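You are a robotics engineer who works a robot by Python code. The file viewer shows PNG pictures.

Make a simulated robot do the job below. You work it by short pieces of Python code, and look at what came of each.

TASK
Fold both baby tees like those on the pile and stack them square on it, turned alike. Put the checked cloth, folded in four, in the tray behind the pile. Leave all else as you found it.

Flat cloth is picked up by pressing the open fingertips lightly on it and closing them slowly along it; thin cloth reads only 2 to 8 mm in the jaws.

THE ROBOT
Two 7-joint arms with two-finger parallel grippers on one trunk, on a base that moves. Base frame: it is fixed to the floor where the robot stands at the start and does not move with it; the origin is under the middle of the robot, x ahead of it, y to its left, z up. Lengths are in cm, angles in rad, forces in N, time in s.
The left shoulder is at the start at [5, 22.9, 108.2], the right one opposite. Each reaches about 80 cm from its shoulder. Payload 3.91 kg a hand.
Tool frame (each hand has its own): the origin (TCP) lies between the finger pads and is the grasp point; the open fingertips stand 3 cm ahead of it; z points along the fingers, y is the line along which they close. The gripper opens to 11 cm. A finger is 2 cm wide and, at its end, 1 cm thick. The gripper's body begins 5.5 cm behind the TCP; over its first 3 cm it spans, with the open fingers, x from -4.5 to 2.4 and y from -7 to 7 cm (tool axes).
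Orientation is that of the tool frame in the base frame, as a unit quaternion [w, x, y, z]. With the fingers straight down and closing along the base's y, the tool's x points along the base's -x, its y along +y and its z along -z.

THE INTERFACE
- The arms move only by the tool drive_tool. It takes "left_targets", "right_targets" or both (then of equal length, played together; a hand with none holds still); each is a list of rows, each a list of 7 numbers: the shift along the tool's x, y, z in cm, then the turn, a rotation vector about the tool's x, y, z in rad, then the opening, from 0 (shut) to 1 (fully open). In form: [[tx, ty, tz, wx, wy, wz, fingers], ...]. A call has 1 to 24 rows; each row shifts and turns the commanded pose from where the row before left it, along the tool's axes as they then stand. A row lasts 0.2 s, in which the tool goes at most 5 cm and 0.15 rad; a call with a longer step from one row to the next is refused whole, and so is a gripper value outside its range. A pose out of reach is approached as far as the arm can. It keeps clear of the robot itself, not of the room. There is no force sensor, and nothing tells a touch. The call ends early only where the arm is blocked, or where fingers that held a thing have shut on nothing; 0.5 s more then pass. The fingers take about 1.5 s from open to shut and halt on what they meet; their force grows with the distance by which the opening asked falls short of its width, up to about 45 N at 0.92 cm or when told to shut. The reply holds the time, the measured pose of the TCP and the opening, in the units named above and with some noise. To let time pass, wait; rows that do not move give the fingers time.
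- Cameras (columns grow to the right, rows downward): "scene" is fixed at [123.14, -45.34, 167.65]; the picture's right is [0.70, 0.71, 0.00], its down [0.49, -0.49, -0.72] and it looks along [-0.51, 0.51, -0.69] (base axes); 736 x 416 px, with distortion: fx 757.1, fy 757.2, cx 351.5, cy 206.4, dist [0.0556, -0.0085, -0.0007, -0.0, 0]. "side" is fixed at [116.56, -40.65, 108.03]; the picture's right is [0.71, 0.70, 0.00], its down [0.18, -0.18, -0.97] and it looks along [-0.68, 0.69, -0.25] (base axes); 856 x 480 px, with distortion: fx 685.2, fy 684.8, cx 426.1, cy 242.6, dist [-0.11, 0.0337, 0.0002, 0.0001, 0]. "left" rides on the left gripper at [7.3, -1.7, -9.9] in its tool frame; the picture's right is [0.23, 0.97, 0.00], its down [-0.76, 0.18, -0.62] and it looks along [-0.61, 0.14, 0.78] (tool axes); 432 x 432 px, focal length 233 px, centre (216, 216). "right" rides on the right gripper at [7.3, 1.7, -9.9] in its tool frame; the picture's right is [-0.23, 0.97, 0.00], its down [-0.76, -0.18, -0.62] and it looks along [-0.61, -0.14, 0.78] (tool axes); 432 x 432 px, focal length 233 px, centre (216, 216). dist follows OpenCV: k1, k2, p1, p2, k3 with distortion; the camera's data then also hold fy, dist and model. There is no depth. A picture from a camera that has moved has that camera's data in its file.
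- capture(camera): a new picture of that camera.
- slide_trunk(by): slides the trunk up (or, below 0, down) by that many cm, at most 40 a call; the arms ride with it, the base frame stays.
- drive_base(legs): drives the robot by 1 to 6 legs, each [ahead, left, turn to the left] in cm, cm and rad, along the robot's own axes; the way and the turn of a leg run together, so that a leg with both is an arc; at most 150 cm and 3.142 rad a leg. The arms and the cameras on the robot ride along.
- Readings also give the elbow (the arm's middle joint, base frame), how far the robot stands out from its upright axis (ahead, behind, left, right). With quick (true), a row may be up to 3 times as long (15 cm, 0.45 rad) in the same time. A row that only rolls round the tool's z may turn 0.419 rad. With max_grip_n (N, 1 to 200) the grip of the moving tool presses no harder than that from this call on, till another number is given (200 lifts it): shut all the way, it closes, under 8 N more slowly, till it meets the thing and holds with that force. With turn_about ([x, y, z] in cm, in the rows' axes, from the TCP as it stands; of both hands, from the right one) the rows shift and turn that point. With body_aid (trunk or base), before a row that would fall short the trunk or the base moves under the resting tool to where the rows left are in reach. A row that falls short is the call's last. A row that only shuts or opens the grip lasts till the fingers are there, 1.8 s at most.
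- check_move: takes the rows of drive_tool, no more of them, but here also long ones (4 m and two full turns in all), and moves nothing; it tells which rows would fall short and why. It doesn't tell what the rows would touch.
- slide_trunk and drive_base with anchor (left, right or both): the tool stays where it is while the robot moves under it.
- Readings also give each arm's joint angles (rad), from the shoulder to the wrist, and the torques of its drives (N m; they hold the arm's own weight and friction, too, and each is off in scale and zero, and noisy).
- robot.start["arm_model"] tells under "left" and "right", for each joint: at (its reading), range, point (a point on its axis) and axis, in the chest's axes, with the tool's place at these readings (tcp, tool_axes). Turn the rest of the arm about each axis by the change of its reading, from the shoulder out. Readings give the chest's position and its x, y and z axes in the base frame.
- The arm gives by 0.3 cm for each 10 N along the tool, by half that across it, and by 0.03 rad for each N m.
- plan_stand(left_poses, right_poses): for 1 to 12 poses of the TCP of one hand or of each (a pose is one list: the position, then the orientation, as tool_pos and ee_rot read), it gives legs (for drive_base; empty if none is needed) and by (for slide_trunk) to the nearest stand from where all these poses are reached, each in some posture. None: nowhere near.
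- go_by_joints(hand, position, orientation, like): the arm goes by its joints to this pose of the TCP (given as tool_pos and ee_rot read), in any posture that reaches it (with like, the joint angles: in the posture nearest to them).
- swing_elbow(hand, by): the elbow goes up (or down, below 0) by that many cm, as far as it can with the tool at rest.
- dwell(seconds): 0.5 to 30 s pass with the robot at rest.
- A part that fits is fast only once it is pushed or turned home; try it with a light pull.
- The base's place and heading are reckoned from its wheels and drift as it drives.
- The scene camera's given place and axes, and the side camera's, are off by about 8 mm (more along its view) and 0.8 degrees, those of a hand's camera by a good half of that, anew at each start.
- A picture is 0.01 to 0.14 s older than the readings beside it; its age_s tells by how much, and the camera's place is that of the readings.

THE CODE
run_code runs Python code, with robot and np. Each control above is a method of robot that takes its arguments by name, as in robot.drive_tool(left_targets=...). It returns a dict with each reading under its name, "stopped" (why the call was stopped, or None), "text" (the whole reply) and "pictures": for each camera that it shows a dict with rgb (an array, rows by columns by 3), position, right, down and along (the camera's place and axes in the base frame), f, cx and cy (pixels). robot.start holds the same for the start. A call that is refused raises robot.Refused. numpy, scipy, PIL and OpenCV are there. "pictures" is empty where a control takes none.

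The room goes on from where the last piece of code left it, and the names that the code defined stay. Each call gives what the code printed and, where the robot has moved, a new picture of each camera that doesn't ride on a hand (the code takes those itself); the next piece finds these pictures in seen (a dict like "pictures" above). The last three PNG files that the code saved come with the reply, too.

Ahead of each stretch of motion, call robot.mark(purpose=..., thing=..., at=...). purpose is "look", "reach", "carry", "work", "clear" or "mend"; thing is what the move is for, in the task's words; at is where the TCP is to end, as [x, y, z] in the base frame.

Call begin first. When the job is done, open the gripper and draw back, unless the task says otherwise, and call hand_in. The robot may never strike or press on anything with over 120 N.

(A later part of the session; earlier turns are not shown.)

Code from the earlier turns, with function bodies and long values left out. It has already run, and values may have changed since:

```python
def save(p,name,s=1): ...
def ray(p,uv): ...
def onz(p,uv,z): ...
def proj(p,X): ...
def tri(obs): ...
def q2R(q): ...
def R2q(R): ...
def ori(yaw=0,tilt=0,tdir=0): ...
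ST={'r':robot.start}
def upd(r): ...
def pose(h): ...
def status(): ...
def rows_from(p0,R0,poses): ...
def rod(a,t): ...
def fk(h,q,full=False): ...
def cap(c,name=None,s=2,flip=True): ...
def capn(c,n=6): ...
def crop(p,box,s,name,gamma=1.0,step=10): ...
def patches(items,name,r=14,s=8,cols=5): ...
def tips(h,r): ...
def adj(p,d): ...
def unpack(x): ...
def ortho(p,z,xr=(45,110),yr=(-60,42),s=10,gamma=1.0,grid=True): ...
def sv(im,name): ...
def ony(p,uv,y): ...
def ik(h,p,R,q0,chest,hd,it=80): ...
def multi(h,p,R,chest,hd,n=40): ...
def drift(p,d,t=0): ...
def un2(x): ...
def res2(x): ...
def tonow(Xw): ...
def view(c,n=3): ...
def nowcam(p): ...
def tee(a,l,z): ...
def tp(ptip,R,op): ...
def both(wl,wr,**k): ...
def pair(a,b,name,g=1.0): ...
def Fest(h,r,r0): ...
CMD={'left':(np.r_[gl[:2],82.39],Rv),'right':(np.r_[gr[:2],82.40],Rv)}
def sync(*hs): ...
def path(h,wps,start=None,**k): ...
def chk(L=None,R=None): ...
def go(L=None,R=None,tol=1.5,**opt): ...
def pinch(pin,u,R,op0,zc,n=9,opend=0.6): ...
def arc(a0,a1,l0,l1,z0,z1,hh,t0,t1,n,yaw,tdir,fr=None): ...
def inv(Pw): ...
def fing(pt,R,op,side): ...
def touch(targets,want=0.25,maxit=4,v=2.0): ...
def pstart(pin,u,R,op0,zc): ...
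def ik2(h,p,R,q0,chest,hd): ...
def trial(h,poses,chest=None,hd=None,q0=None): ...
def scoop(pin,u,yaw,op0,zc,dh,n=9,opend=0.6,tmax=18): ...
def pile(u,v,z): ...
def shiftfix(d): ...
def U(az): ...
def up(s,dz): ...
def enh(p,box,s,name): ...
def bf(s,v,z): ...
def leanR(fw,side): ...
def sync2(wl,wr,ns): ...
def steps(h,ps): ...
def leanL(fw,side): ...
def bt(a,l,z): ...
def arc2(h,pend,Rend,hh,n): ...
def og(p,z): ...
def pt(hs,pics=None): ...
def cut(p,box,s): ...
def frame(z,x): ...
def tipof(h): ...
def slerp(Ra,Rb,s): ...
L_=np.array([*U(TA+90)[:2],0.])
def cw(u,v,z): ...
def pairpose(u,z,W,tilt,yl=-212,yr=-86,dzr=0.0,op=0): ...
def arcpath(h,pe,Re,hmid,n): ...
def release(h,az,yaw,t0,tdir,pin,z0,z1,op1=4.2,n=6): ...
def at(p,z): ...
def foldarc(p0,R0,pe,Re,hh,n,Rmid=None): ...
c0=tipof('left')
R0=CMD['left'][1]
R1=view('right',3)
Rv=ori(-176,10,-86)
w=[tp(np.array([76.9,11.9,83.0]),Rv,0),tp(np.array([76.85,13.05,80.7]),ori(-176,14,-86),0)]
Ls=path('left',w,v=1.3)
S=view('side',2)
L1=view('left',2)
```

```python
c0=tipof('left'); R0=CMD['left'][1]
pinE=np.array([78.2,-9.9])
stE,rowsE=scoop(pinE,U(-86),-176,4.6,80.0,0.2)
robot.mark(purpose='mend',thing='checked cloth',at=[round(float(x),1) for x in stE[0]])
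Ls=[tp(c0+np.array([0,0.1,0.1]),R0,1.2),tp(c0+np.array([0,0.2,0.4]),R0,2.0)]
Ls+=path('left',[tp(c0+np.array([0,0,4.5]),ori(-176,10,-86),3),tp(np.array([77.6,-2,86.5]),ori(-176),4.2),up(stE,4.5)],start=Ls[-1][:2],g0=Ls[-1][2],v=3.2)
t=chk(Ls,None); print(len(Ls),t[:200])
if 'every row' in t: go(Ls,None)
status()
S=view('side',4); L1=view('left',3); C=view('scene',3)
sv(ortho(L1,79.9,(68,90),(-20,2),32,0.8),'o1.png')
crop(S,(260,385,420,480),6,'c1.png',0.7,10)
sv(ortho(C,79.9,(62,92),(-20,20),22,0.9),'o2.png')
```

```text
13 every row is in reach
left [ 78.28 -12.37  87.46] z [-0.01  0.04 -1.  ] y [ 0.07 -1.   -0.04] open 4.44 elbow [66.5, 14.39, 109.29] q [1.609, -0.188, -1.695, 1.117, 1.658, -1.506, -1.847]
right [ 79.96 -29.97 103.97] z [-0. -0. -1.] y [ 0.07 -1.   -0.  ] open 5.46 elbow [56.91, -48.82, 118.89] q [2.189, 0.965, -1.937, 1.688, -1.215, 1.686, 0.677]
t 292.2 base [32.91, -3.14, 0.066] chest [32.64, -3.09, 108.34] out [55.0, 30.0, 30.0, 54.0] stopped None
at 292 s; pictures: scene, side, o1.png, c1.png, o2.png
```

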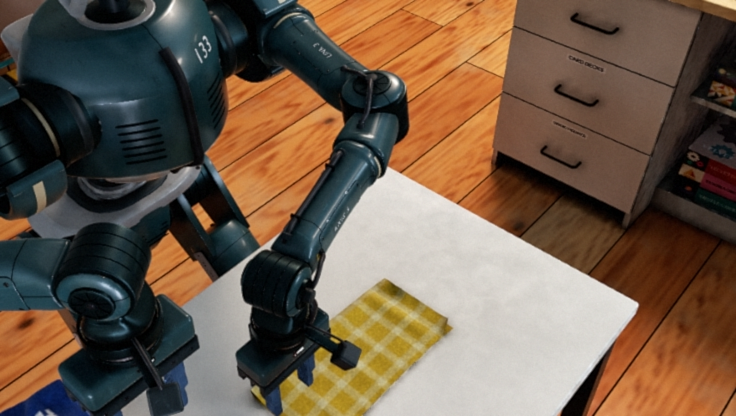

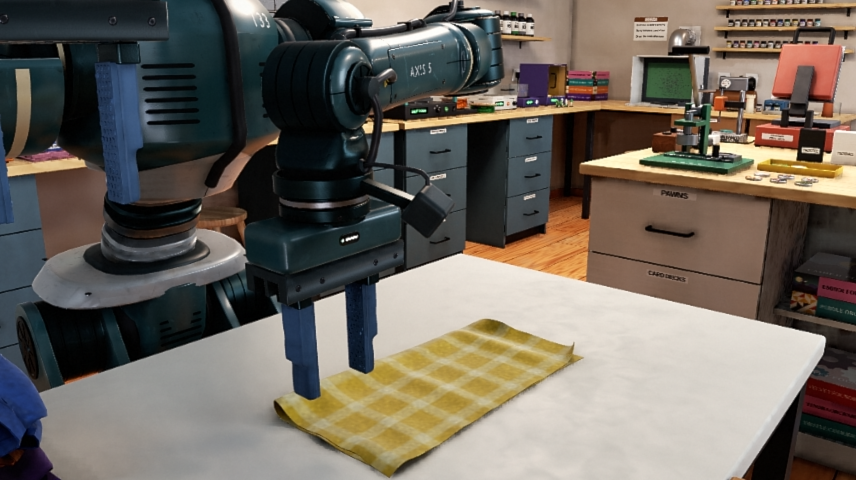

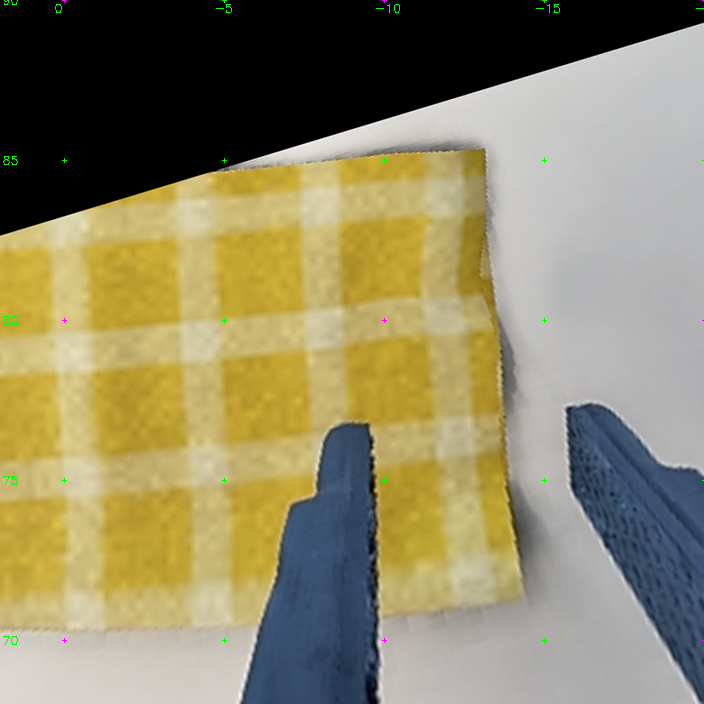

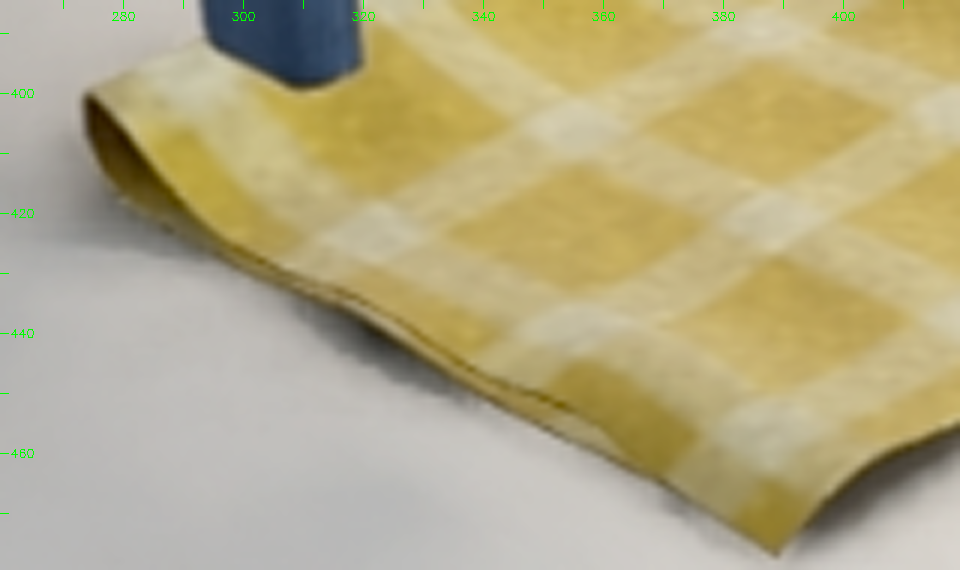

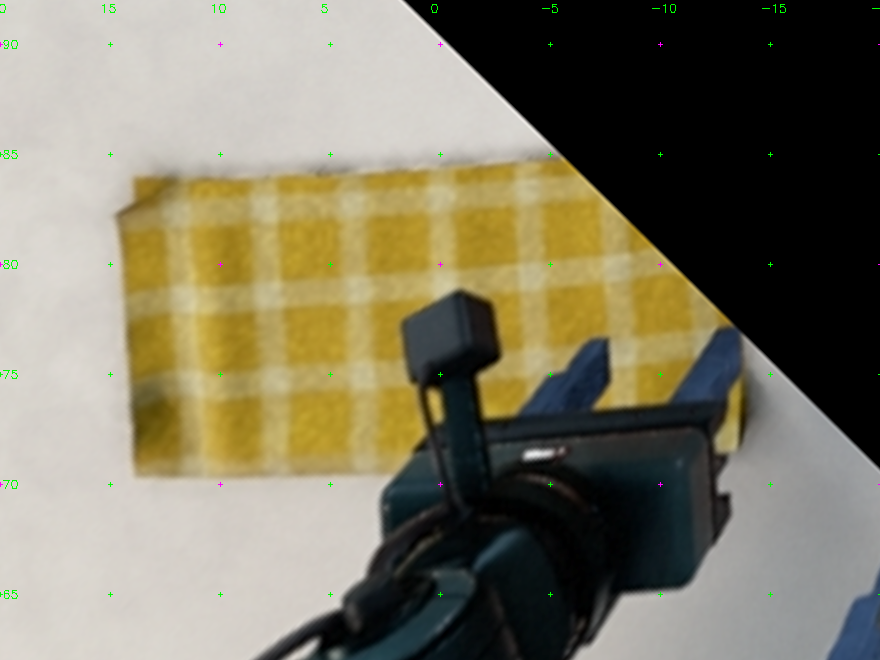

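```python
pinE=np.array([78.2,-10.2])
stE,rowsE=scoop(pinE,U(-86),-176,4.4,79.85,0.2)
Ls=path('left',[up(stE,0.9)],v=2.0)+[up(stE,0.3),stE]
go(Ls,None)
status(); print(CMD['left'][0], pose('left')[0]-CMD['left'][0], tips('left',ST['r']))
S=view('side',4); L1=view('left',3)
crop(S,(260,385,420,480),6,'c1.png',0.7,10)
crop(L1,(120,80,320,240),4.5,'c2.png',0.8,20)
```

```text
left [ 78.26 -12.56  82.99] z [-0.01  0.03 -1.  ] y [ 0.06 -1.   -0.03] open 4.44 elbow [66.41, 14.01, 106.6] q [1.524, -0.204, -1.735, 1.089, 1.597, -1.445, -1.854]
right [ 79.92 -29.96 104.01] z [ 0.  0. -1.] y [ 0.07 -1.    0.  ] open 5.46 elbow [56.91, -48.82, 118.89] q [2.189, 0.965, -1.937, 1.688, -1.215, 1.686, 0.677]
t 293.4 base [32.91, -3.13, 0.066] chest [32.59, -3.07, 108.36] out [55.0, 30.0, 30.0, 54.0] stopped None
[ 78.36 -12.5   82.77] [-0.1  -0.06  0.22] [[ 78.07  -9.75  80.08]
 [ 78.42 -15.17  79.9 ]]
at 293 s; pictures: scene, side, c1.png, c2.png
```

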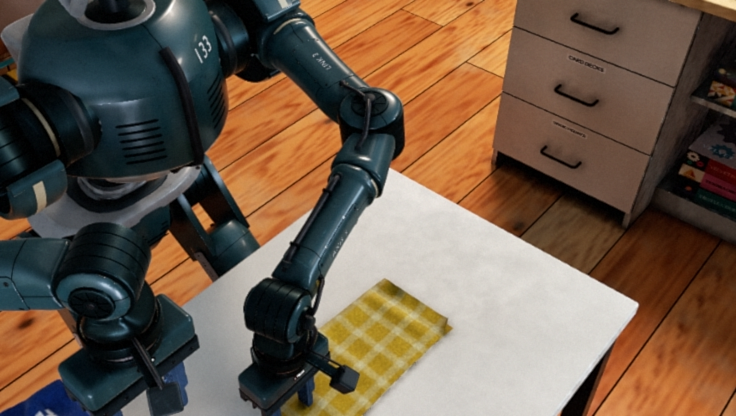

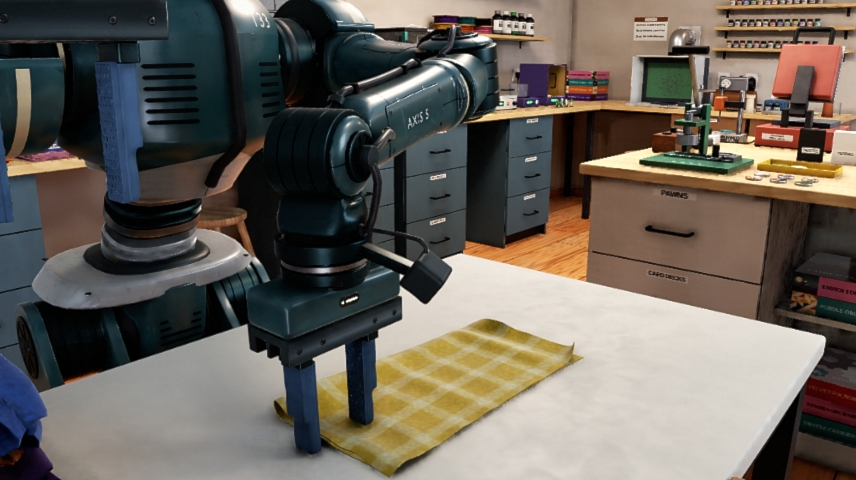

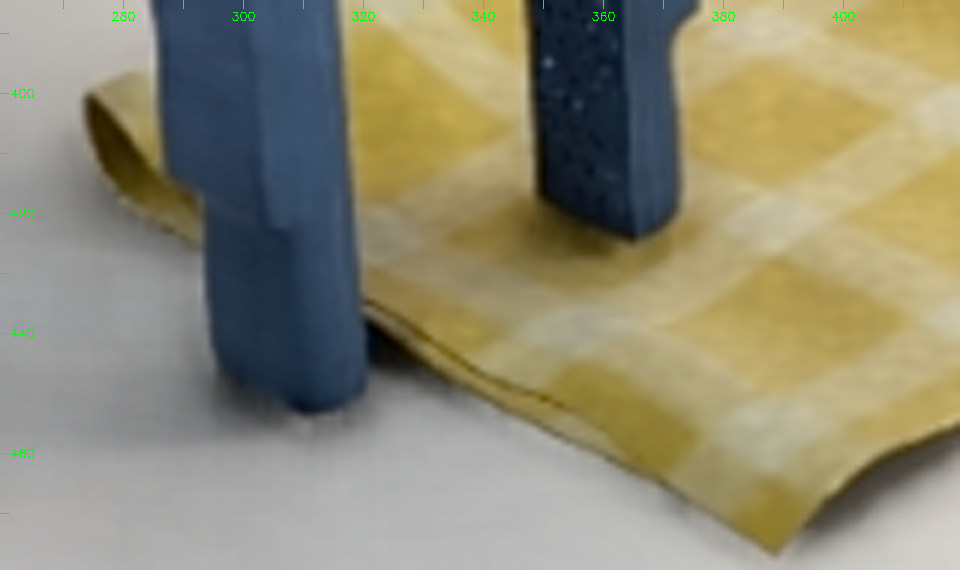

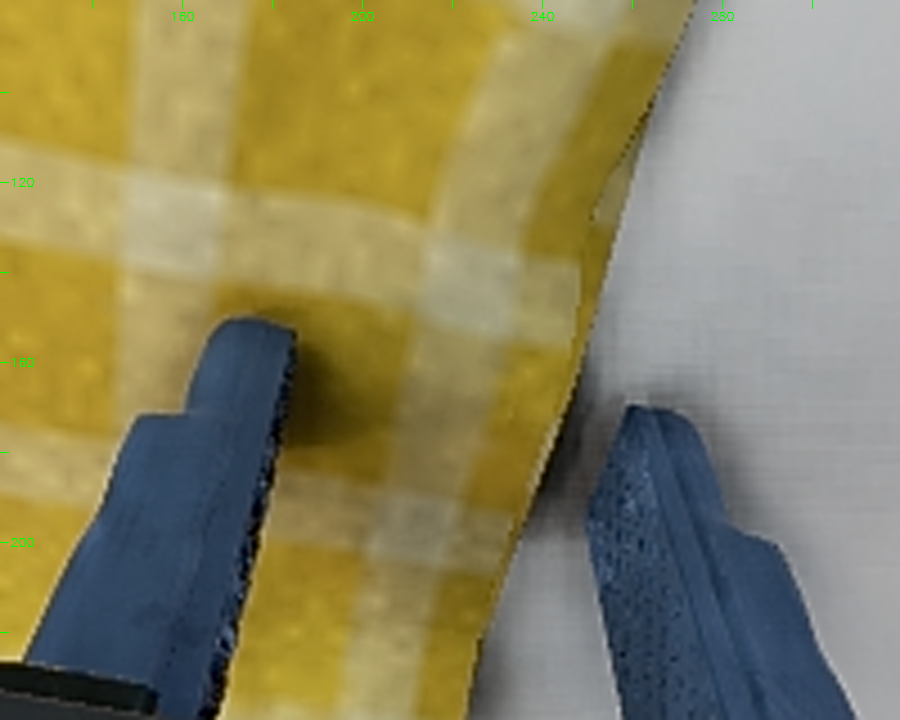

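```python
stE,rowsE=scoop(pinE,U(-86),-176,4.4,79.8,0.1)
print([round(r[2]*11,2) for r in rowsE])
go([stE]+rowsE[:6],None)
status(); print(CMD['left'][0], pose('left')[0]-CMD['left'][0], tips('left',ST['r']))
S=view('side',3); L1=view('left',2)
crop(S,(260,385,420,480),6,'c1.png',0.7,10)
crop(L1,(120,80,320,240),4.5,'c2.png',0.8,20)
```

```text
[np.float64(4.4), np.float64(3.98), np.float64(3.56), np.float64(3.13), np.float64(2.71), np.float64(2.29), np.float64(1.87), np.float64(1.44), np.float64(1.02), np.float64(0.6), 0.0]
left [ 78.18 -11.37  83.  ] z [-0.01  0.03 -1.  ] y [ 0.07 -1.   -0.03] open 2.25 elbow [66.69, 15.3, 106.68] q [1.527, -0.161, -1.733, 1.143, 1.592, -1.443, -1.833]
right [ 79.93 -29.98 103.98] z [ 0.  0. -1.] y [ 0.07 -1.    0.  ] open 5.46 elbow [56.91, -48.82, 118.89] q [2.189, 0.965, -1.937, 1.688, -1.215, 1.686, 0.677]
t 295.1 base [32.91, -3.14, 0.066] chest [32.61, -3.09, 108.34] out [55.0, 30.0, 30.0, 54.0] stopped None
[ 78.27 -11.23  82.77] [-0.09 -0.14  0.23] [[ 78.05  -9.65  80.05]
 [ 78.28 -12.89  79.95]]
at 295 s; pictures: scene, side, c1.png, c2.png
```

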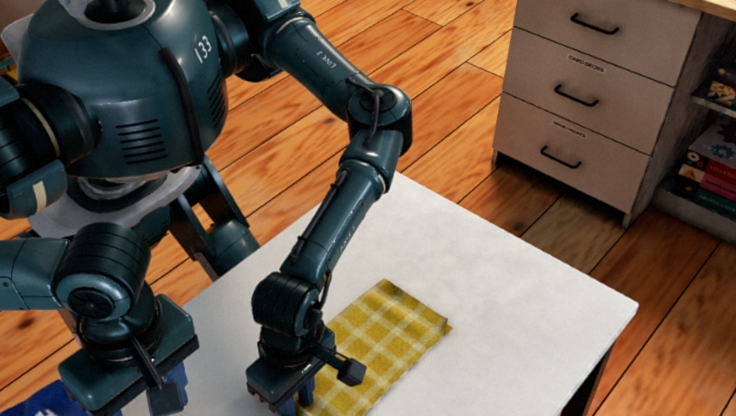

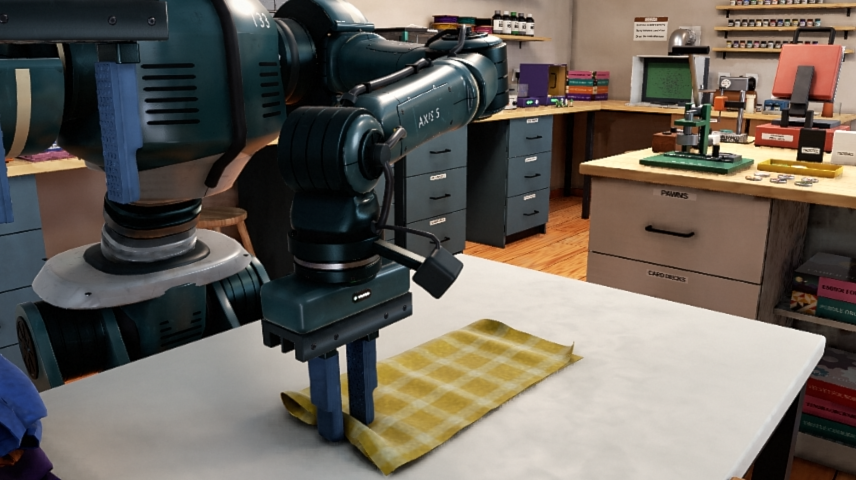

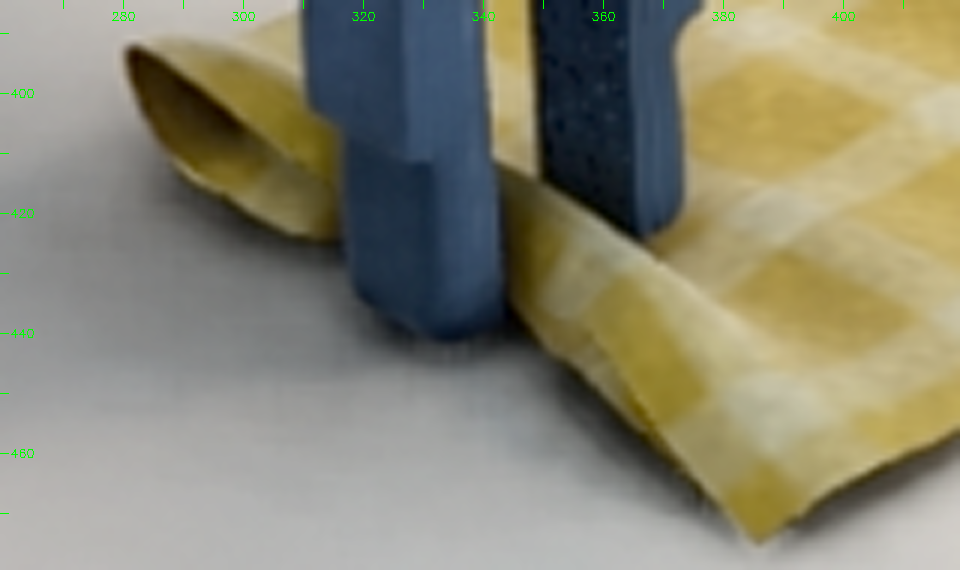

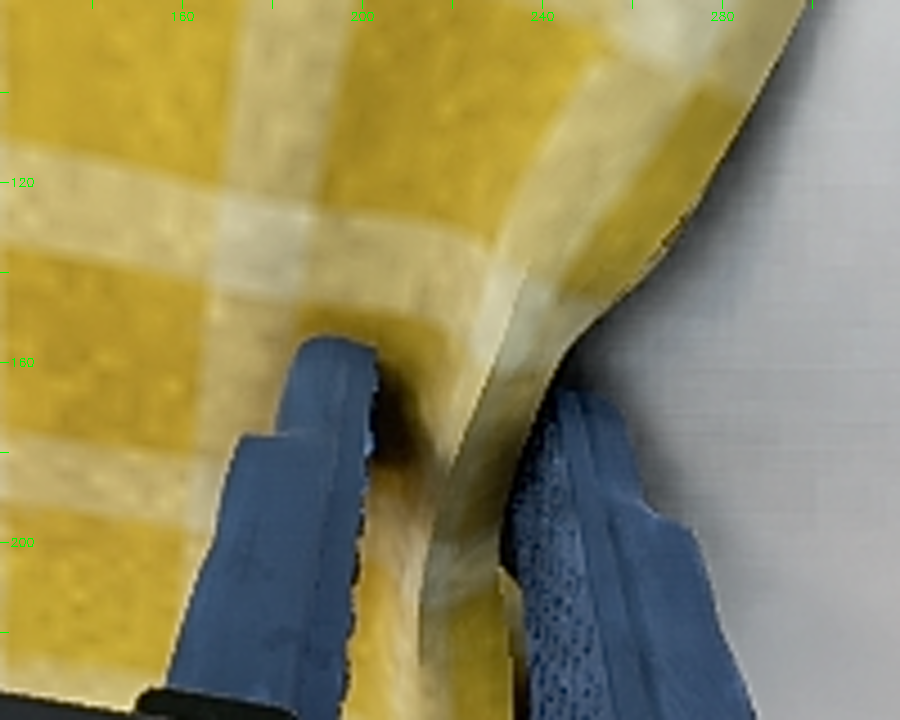

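```python
go(rowsE[6:]+[rowsE[-1]],None,max_grip_n=30)
status()
robot.mark(purpose='work',thing='checked cloth',at=[77.0,12.8,84.0])
c0=tipof('left'); R0=CMD['left'][1]; print(c0)
Ls=[tp(c0+np.array([0,0.0,0.8]),R0,0),tp(c0+np.array([0,0.2,2.2]),ori(-176,3,94),0),tp(c0+np.array([-0.05,0.7,3.8]),ori(-176,1,94),0),tp(c0+np.array([-0.1,1.6,5.6]),ori(-176,1,-86),0)]
go(Ls,None)
status()
S=view('side',2); L1=view('left',2)
crop(L1,(100,20,340,260),3.5,'c2.png',0.8,20)
crop(S,(250,300,480,480),4,'c1.png',0.7,20)
```

```text
left [ 78.13 -10.78  83.03] z [-0.    0.06 -1.  ] y [ 0.07 -1.   -0.06] open 0.36 elbow [66.7, 15.42, 107.28] q [1.555, -0.159, -1.765, 1.154, 1.62, -1.447, -1.831]
right [ 79.93 -29.98 103.98] z [ 0.  0. -1.] y [ 0.07 -1.    0.  ] open 5.46 elbow [56.9, -48.81, 118.71] q [2.192, 0.963, -1.934, 1.684, -1.213, 1.691, 0.677]
t 297.0 base [32.91, -3.14, 0.066] chest [32.61, -3.12, 108.09] out [55.0, 30.0, 30.0, 54.0] stopped None
[ 78.22 -10.5   79.78]
left [78.11 -8.85 88.45] z [-0.   -0.02 -1.  ] y [ 0.07 -1.    0.02] open 0.33 elbow [66.99, 19.32, 109.6] q [1.627, -0.031, -1.665, 1.302, 1.656, -1.478, -1.812]
right [ 79.96 -29.98 103.97] z [ 0.  0. -1.] y [ 0.07 -1.    0.  ] open 5.46 elbow [56.9, -48.81, 118.71] q [2.192, 0.963, -1.934, 1.684, -1.213, 1.691, 0.677]
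t 298.3 base [32.91, -3.14, 0.066] chest [32.63, -3.12, 108.09] out [55.0, 30.0, 30.0, 54.0] stopped None
at 298 s; pictures: scene, side, c2.png, c1.png
```

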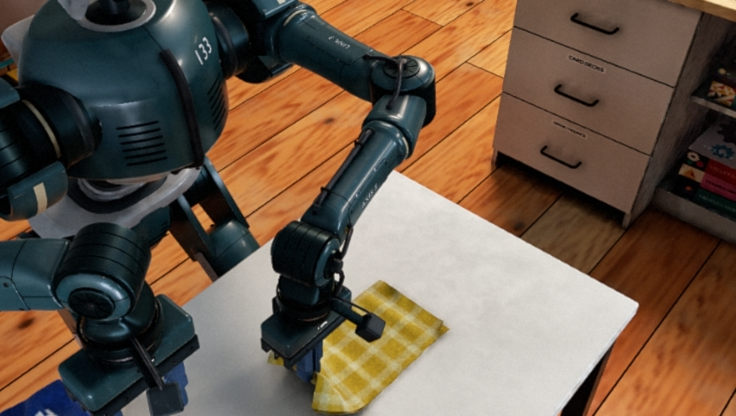

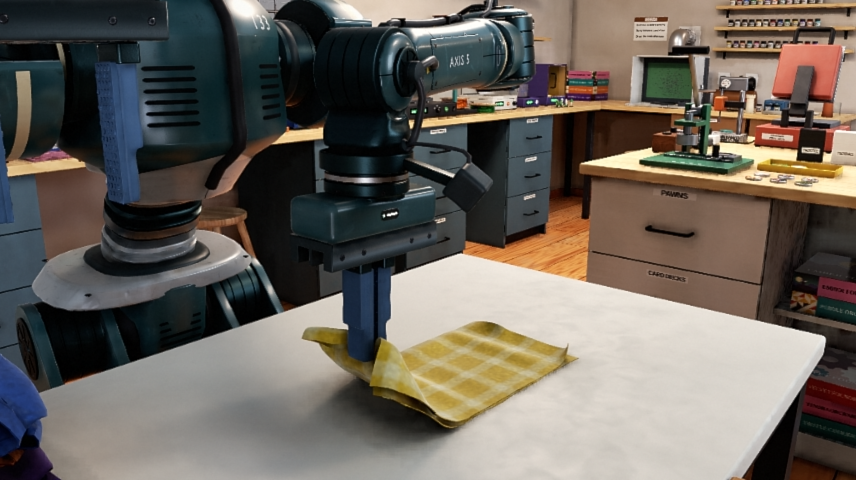

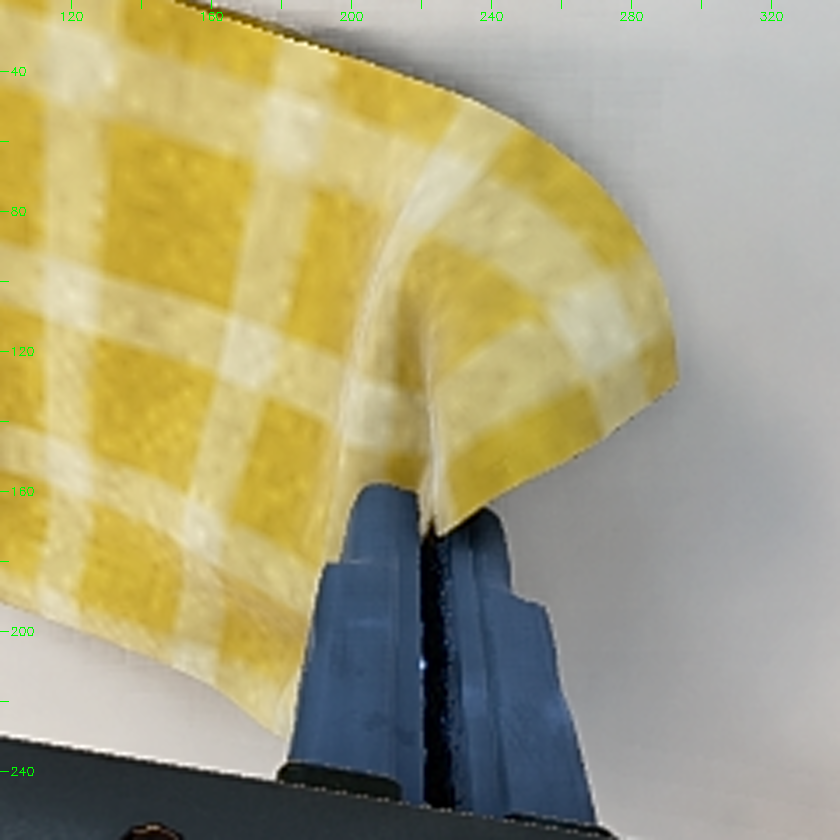

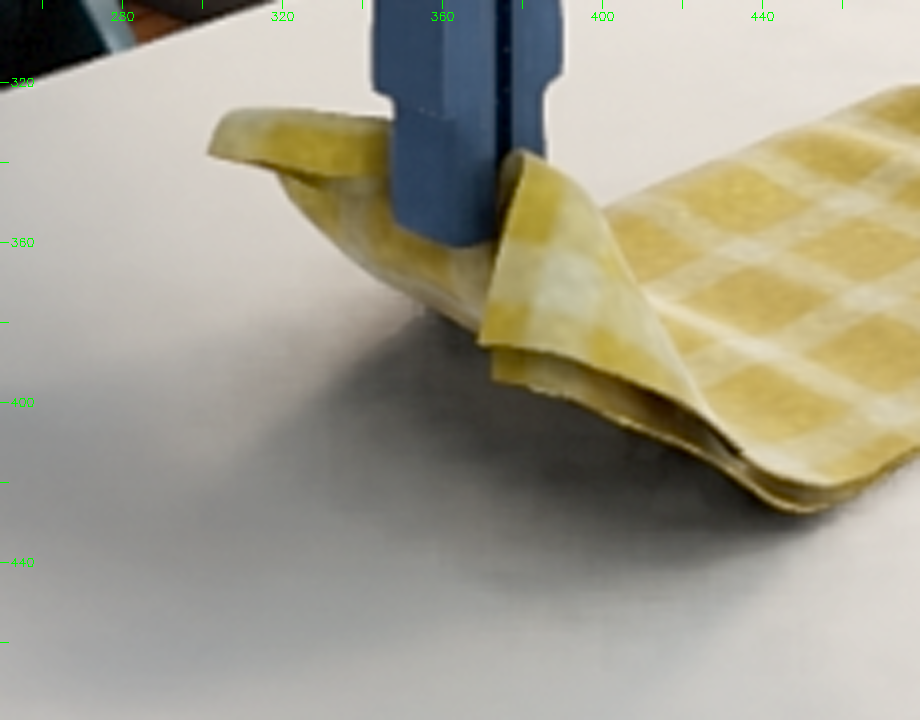

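```python
p0=tipof('left'); R0=CMD['left'][1]
pe=np.array([77.0,10.6,81.8]); Re=ori(-177,45,-87)
th0=np.arctan2(p0[2]-79.9,-(p0[1]-0.1)); th1=np.arctan2(pe[2]-79.9,-(pe[1]-0.1)); r0=np.hypot(p0[2]-79.9,p0[1]-0.1); r1=np.hypot(pe[2]-79.9,pe[1]-0.1)
n=16; Ls=[]
for k in range(1,n+1):
    s=k/n; s=0.5*s+0.5*(3*s*s-2*s**3); th=th0+(th1-th0)*s; r=r0+(r1-r0)*s-1.0*np.sin(np.pi*s)
    y=0.1-r*np.cos(th); z=79.9+r*np.sin(th); x=p0[0]+(pe[0]-p0[0])*(y-p0[1])/(pe[1]-p0[1])
    Ls.append(tp(np.array([x,y,z]),slerp(R0,Re,min(1,s*1.15)),0))
t=chk(Ls,None); print(t[:300],steps('left',Ls))
trial('left',Ls[3::4])
if 'every row' in t: go(Ls[:13],None)
status()
S=view('side',2); L1=view('left',2); C=view('scene',2)
crop(L1,(60,0,380,260),2.8,'c2.png',0.8,20)
crop(S,(370,260,620,440),3.8,'c1.png',0.7,20)
```

```text
every row is in reach (np.float64(2.01), np.float64(0.069))
left [77.9 -4.4 91.4] err 0.0 margin 0.60 [ 1.6   0.23 -1.55  1.55  1.65 -1.41 -1.83] elb [ 66.  27. 109.]
left [77.4  3.2 92. ] err 0.0 margin 0.70 [ 1.43  0.58 -1.36  1.77  1.66 -1.31 -1.99] elb [ 62.  37. 105.]
left [77.  10.  88.4] err 0.0 margin 0.69 [ 1.03  0.81 -1.03  1.82  1.71 -1.22 -2.32] elb [55. 43. 97.]
left [76.9 12.7 83.9] err 0.0 margin 0.51 [ 0.78  0.81 -0.84  1.76  1.69 -1.24 -2.5 ] elb [51. 43. 93.]
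left [76.93 11.08 87.17] z [ 0.04 -0.7  -0.71] y [ 0.04 -0.71  0.7 ] open 0.33 elbow [53.99, 44.6, 101.91] q [1.243, 0.908, -1.384, 1.798, 1.937, -0.99, -2.461]
right [ 79.96 -29.99 103.97] z [ 0.  0. -1.] y [ 0.07 -1.    0.  ] open 5.46 elbow [56.9, -48.79, 118.8] q [2.19, 0.965, -1.936, 1.686, -1.215, 1.688, 0.677]
t 301.4 base [32.91, -3.14, 0.066] chest [32.65, -3.12, 108.21] out [56.0, 30.0, 53.0, 54.0] stopped None
at 302 s; pictures: scene, side, c2.png, c1.png
```

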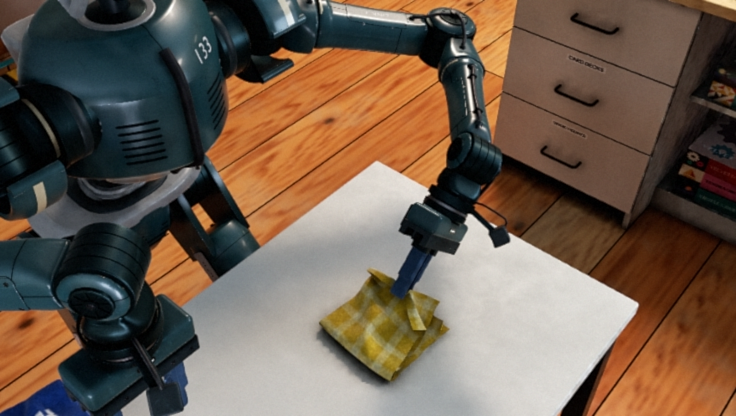

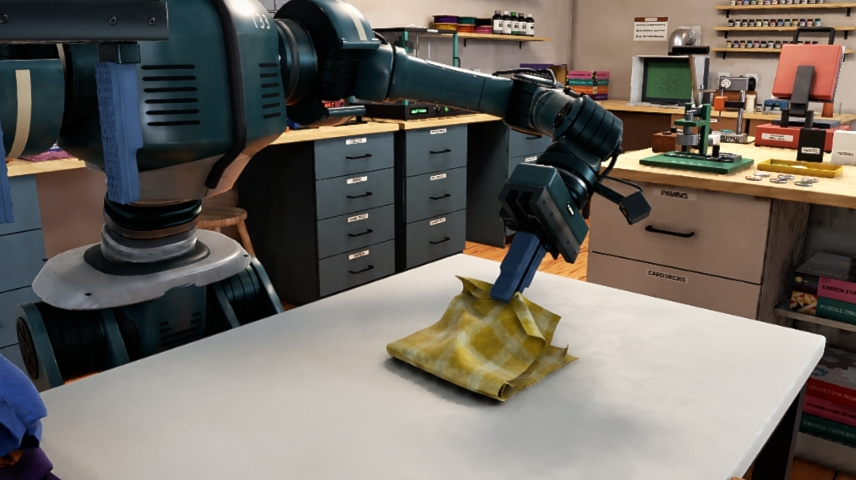

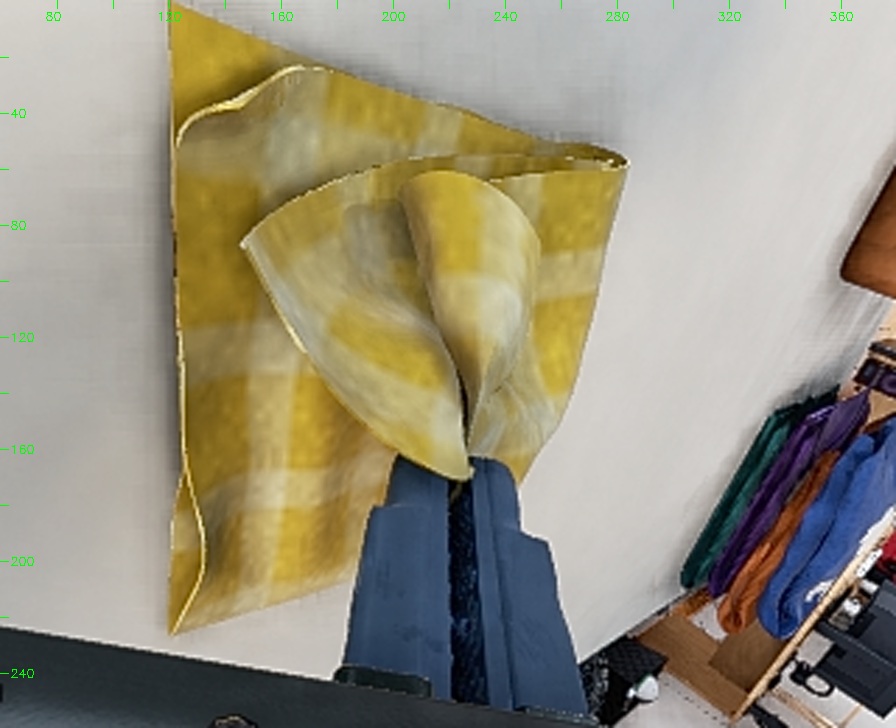

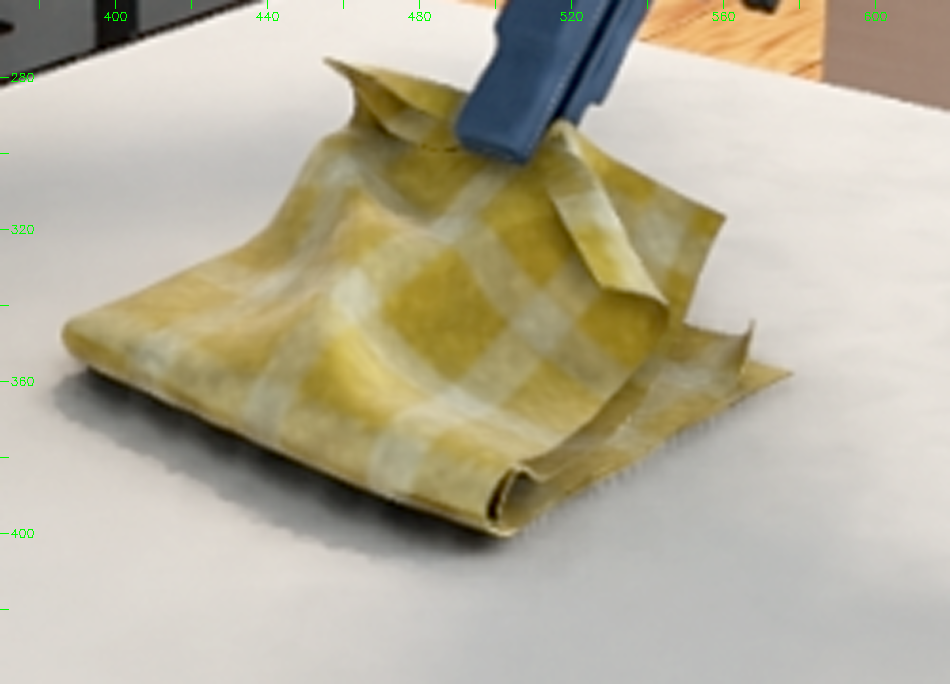

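```python
go(Ls[13:],None)
S=view('side',2); L1=view('left',2)
crop(L1,(60,0,380,260),2.8,'c2.png',0.8,20)
print(tips('left',ST['r']))
robot.mark(purpose='work',thing='checked cloth',at=[76.8,13.2,84.4])
Lr=release('left',93,-177,45,-87,(77.0,10.2),82.2,81.4,op1=5.0,n=9)
for r in Lr:
    y=r[1].apply([0,1,0]); c=r[0]+3*r[1].apply([0,0,1]); print(np.round(c+y*(r[2]*5.5+.5),1),np.round(c-y*(r[2]*5.5+.5),1))
t=chk(Lr,None); print(t[:300],steps('left',Lr))
if 'every row' in t and steps('left',Lr)[1]<=0.15: go(Lr,None)
status()
S=view('side',2); L1=view('left',2); C=view('scene',2)
crop(L1,(60,0,380,260),2.8,'c3.png',0.8,20)
crop(S,(370,260,620,440),3.8,'c1.png',0.7,20)
```

```text
[[76.88 11.05 81.4 ]
 [76.93 10.11 82.34]]
[77.  10.2 82.1] [76.9 11.6 81.1]
[77.  10.2 82. ] [76.9 12.2 80.9]
[77.  10.2 81.9] [76.9 12.8 80.8]
[77.  10.2 81.8] [76.8 13.4 80.8]
[77.  10.2 81.8] [76.8 14.  80.9]
[77.  10.2 81.7] [76.8 14.6 81.1]
[77.  10.2 81.6] [76.7 15.1 81.2]
[77.  10.2 81.5] [76.7 15.7 81.4]
[77.  10.2 81.4] [76.7 16.2 81.4]
every row is in reach (np.float64(0.2), np.float64(0.135))
left [76.76 13.17 84.5 ] z [-0.01 -0.   -1.  ] y [ 0.05 -1.   -0.  ] open 5.04 elbow [61.01, 38.49, 106.61] q [1.513, 0.628, -1.648, 1.77, 1.508, -1.475, -2.012]
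right [ 79.95 -29.97 103.97] z [ 0.  0. -1.] y [ 0.07 -1.    0.  ] open 5.46 elbow [56.9, -48.79, 118.8] q [2.19, 0.965, -1.936, 1.686, -1.215, 1.688, 0.677]
t 305.0 base [32.91, -3.14, 0.066] chest [32.64, -3.1, 108.24] out [55.0, 30.0, 46.0, 54.0] stopped None
at 305 s; pictures: scene, side, c2.png, c3.png, c1.png
```

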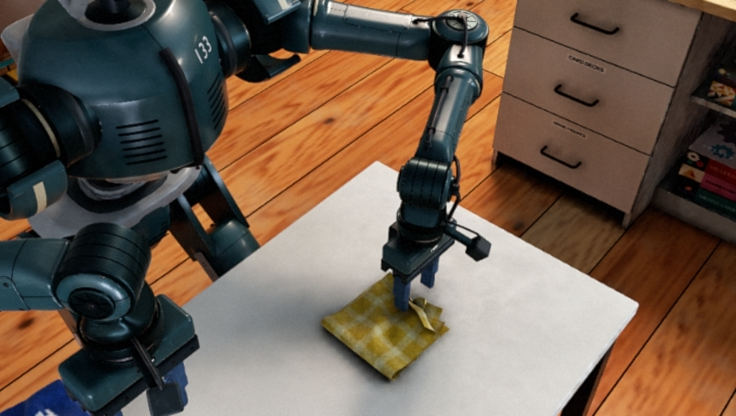

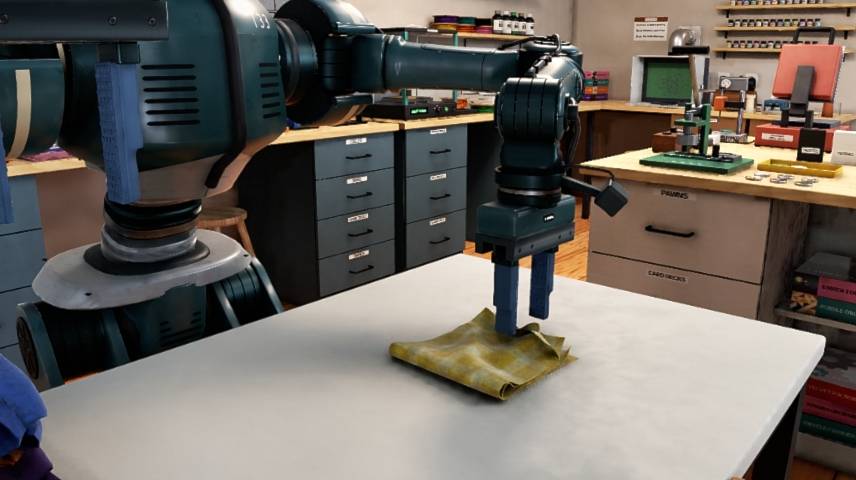

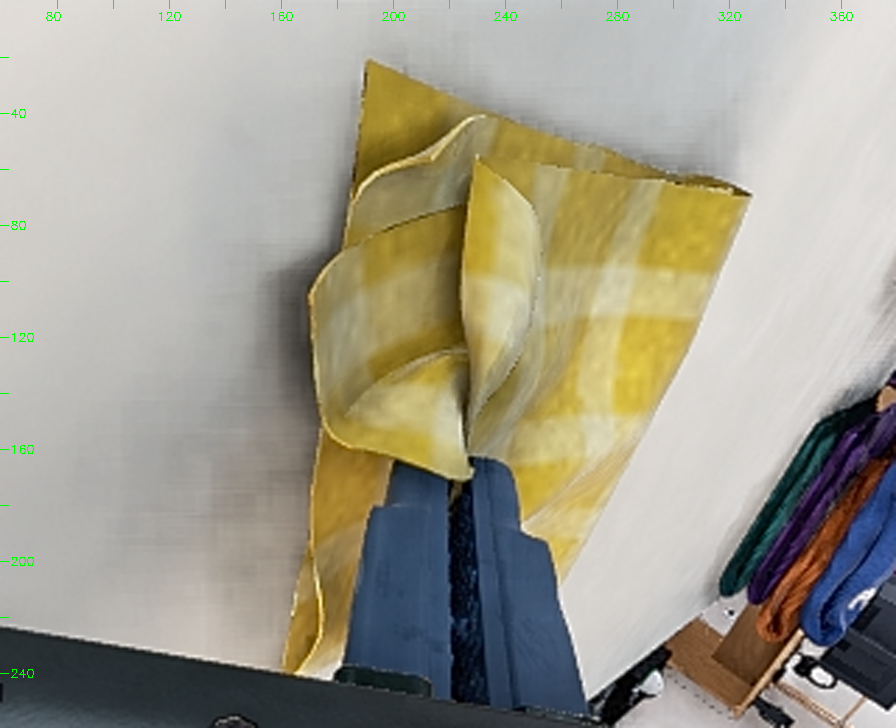

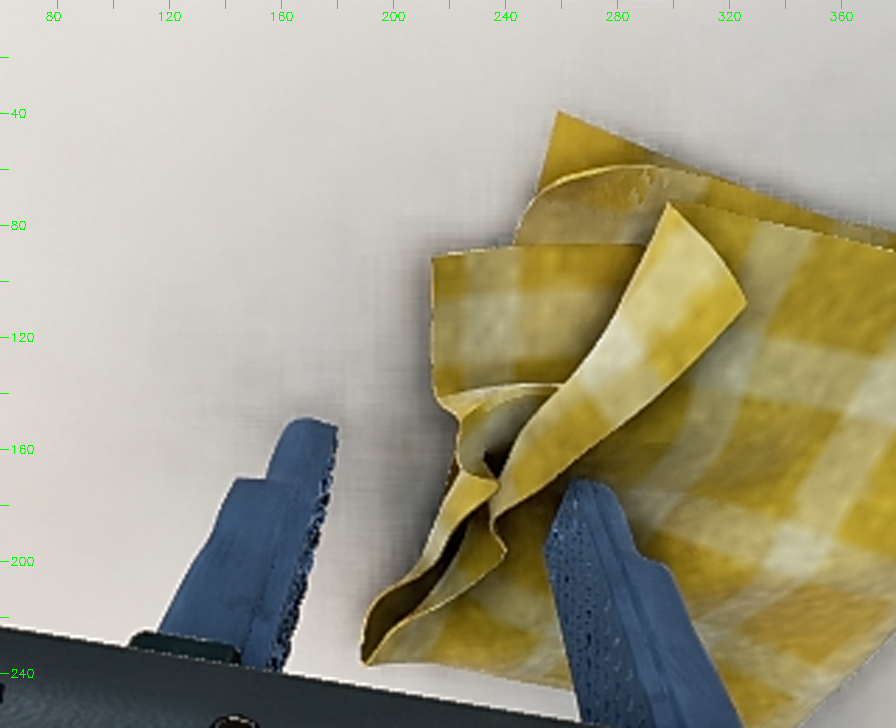

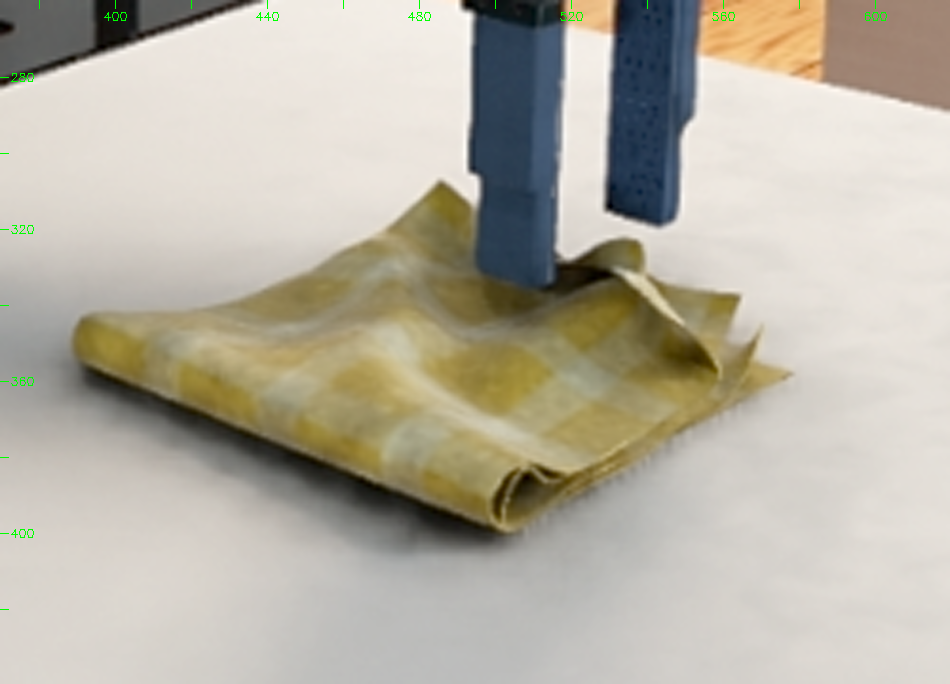

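```python
S=view('side',5); L1=view('left',3); C=view('scene',5)
sv(ortho(L1,81.2,(67,88),(-3,18),36,0.8),'o1.png')
crop(C,(380,280,460,350),10,'c2.png',0.8,10)
crop(S,(480,300,590,380),8,'c1.png',0.7,10)
```

```text
at 305 s; pictures: o1.png, c2.png, c1.png
```

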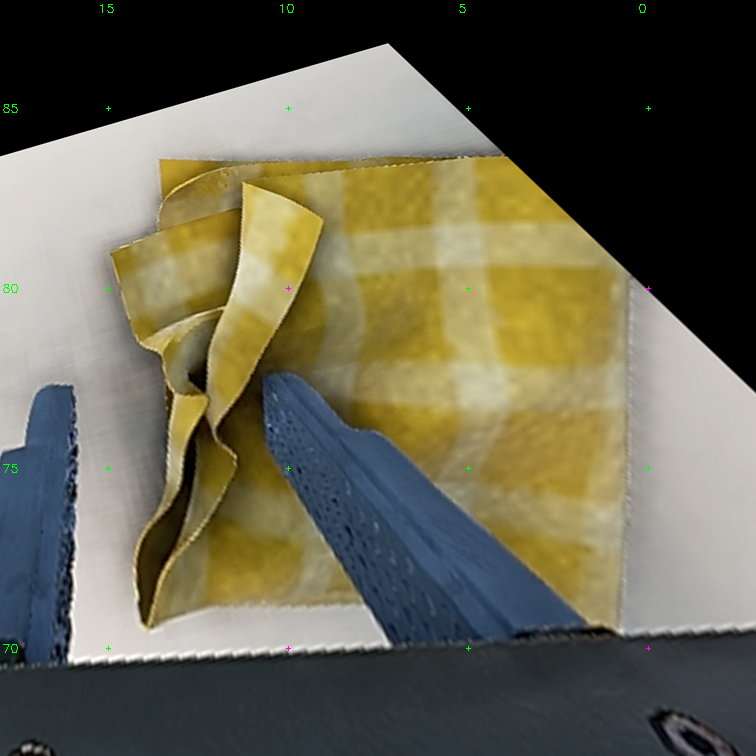

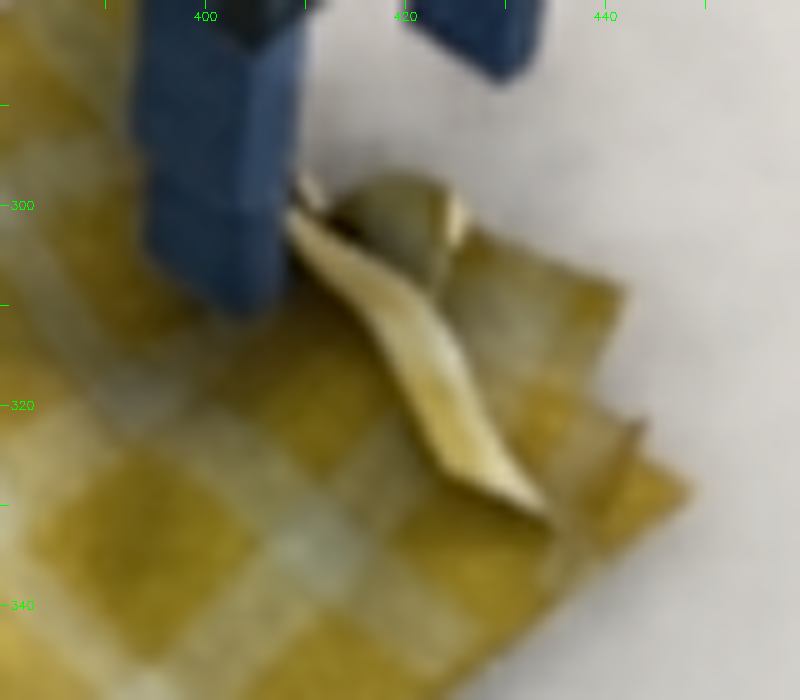

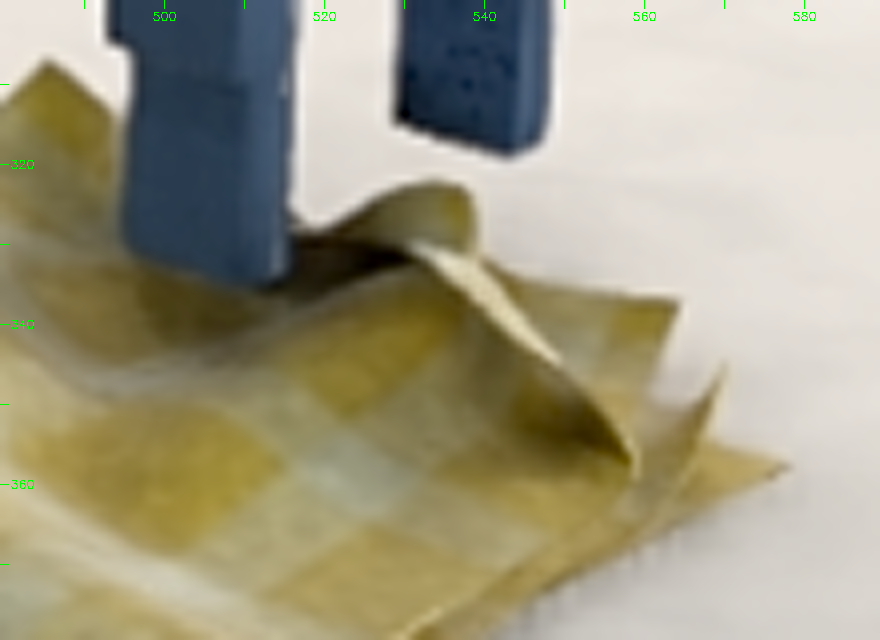

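```python
def iron(pin,az,yaw,zp,dz,op0,op1,n):
    out=[]; u=np.array([*U(az)[:2],0.])
    for k in range(n+1):
        op=op0+(op1-op0)*k/n; d=op+1.0
        tl=np.degrees(np.arcsin(np.clip(dz*min(1,d/4)/d,-0.2,0.2)))   # moving finger dz higher
        R=ori(yaw,tl,az); y=R.apply([0,1,0])
        if y@u<0: y=-y
        out.append(tp(np.array([pin[0],pin[1],zp])+y*d/2,R,op))
    return out
I=iron((80.6,5.2),88,-182,80.25,0.2,0.9,8.3,12)
for r in I[::3]:
    y=r[1].apply([0,1,0]); c=r[0]+3*r[1].apply([0,0,1]); print(np.round(c+y*(r[2]*5.5+.5),2),np.round(c-y*(r[2]*5.5+.5),2))
c0=tipof('left')
robot.mark(purpose='mend',thing='checked cloth',at=[round(float(x),1) for x in I[-1][0]])
Ls=path('left',[tp(c0+np.array([0.2,-0.8,2.6]),ori(-178),4.2),up(I[0],3.2),up(I[0],0.7)],v=1.7)+[I[0]]
t=chk(Ls+I,None); print(len(Ls),t[:200])
go(Ls,None)
print(pose('left')[0]-CMD['left'][0])
go(I[1:],None)
status(); print(pose('left')[0]-CMD['left'][0])
S=view('side',2); L1=view('left',2); C=view('scene',2)
crop(L1,(60,0,380,260),2.8,'c3.png',0.8,20)
crop(S,(370,260,620,440),3.8,'c1.png',0.7,20)
```

```text
[80.6   5.2  80.25] [80.67  7.1  80.35]
[80.6   5.2  80.25] [80.73  8.94 80.44]
[80.6   5.2  80.25] [80.8  10.79 80.45]
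[80.6   5.2  80.25] [80.86 12.64 80.45]
[80.6   5.2  80.25] [80.92 14.49 80.45]
10 every row is in reach
[-0.06 -0.08  0.05]
left [80.71  9.75 83.44] z [-0.    0.02 -1.  ] y [-0.04 -1.   -0.02] open 8.28 elbow [63.79, 33.81, 106.3] q [1.506, 0.452, -1.669, 1.55, 1.504, -1.464, -2.142]
right [ 79.95 -29.98 103.97] z [-0. -0. -1.] y [ 0.07 -1.   -0.  ] open 5.46 elbow [56.9, -48.81, 118.88] q [2.189, 0.965, -1.937, 1.688, -1.215, 1.686, 0.677]
t 310.3 base [32.91, -3.14, 0.066] chest [32.62, -3.09, 108.35] out [59.0, 30.0, 41.0, 54.0] stopped None
[-0.05 -0.03  0.09]
at 310 s; pictures: scene, side, c3.png, c1.png
```

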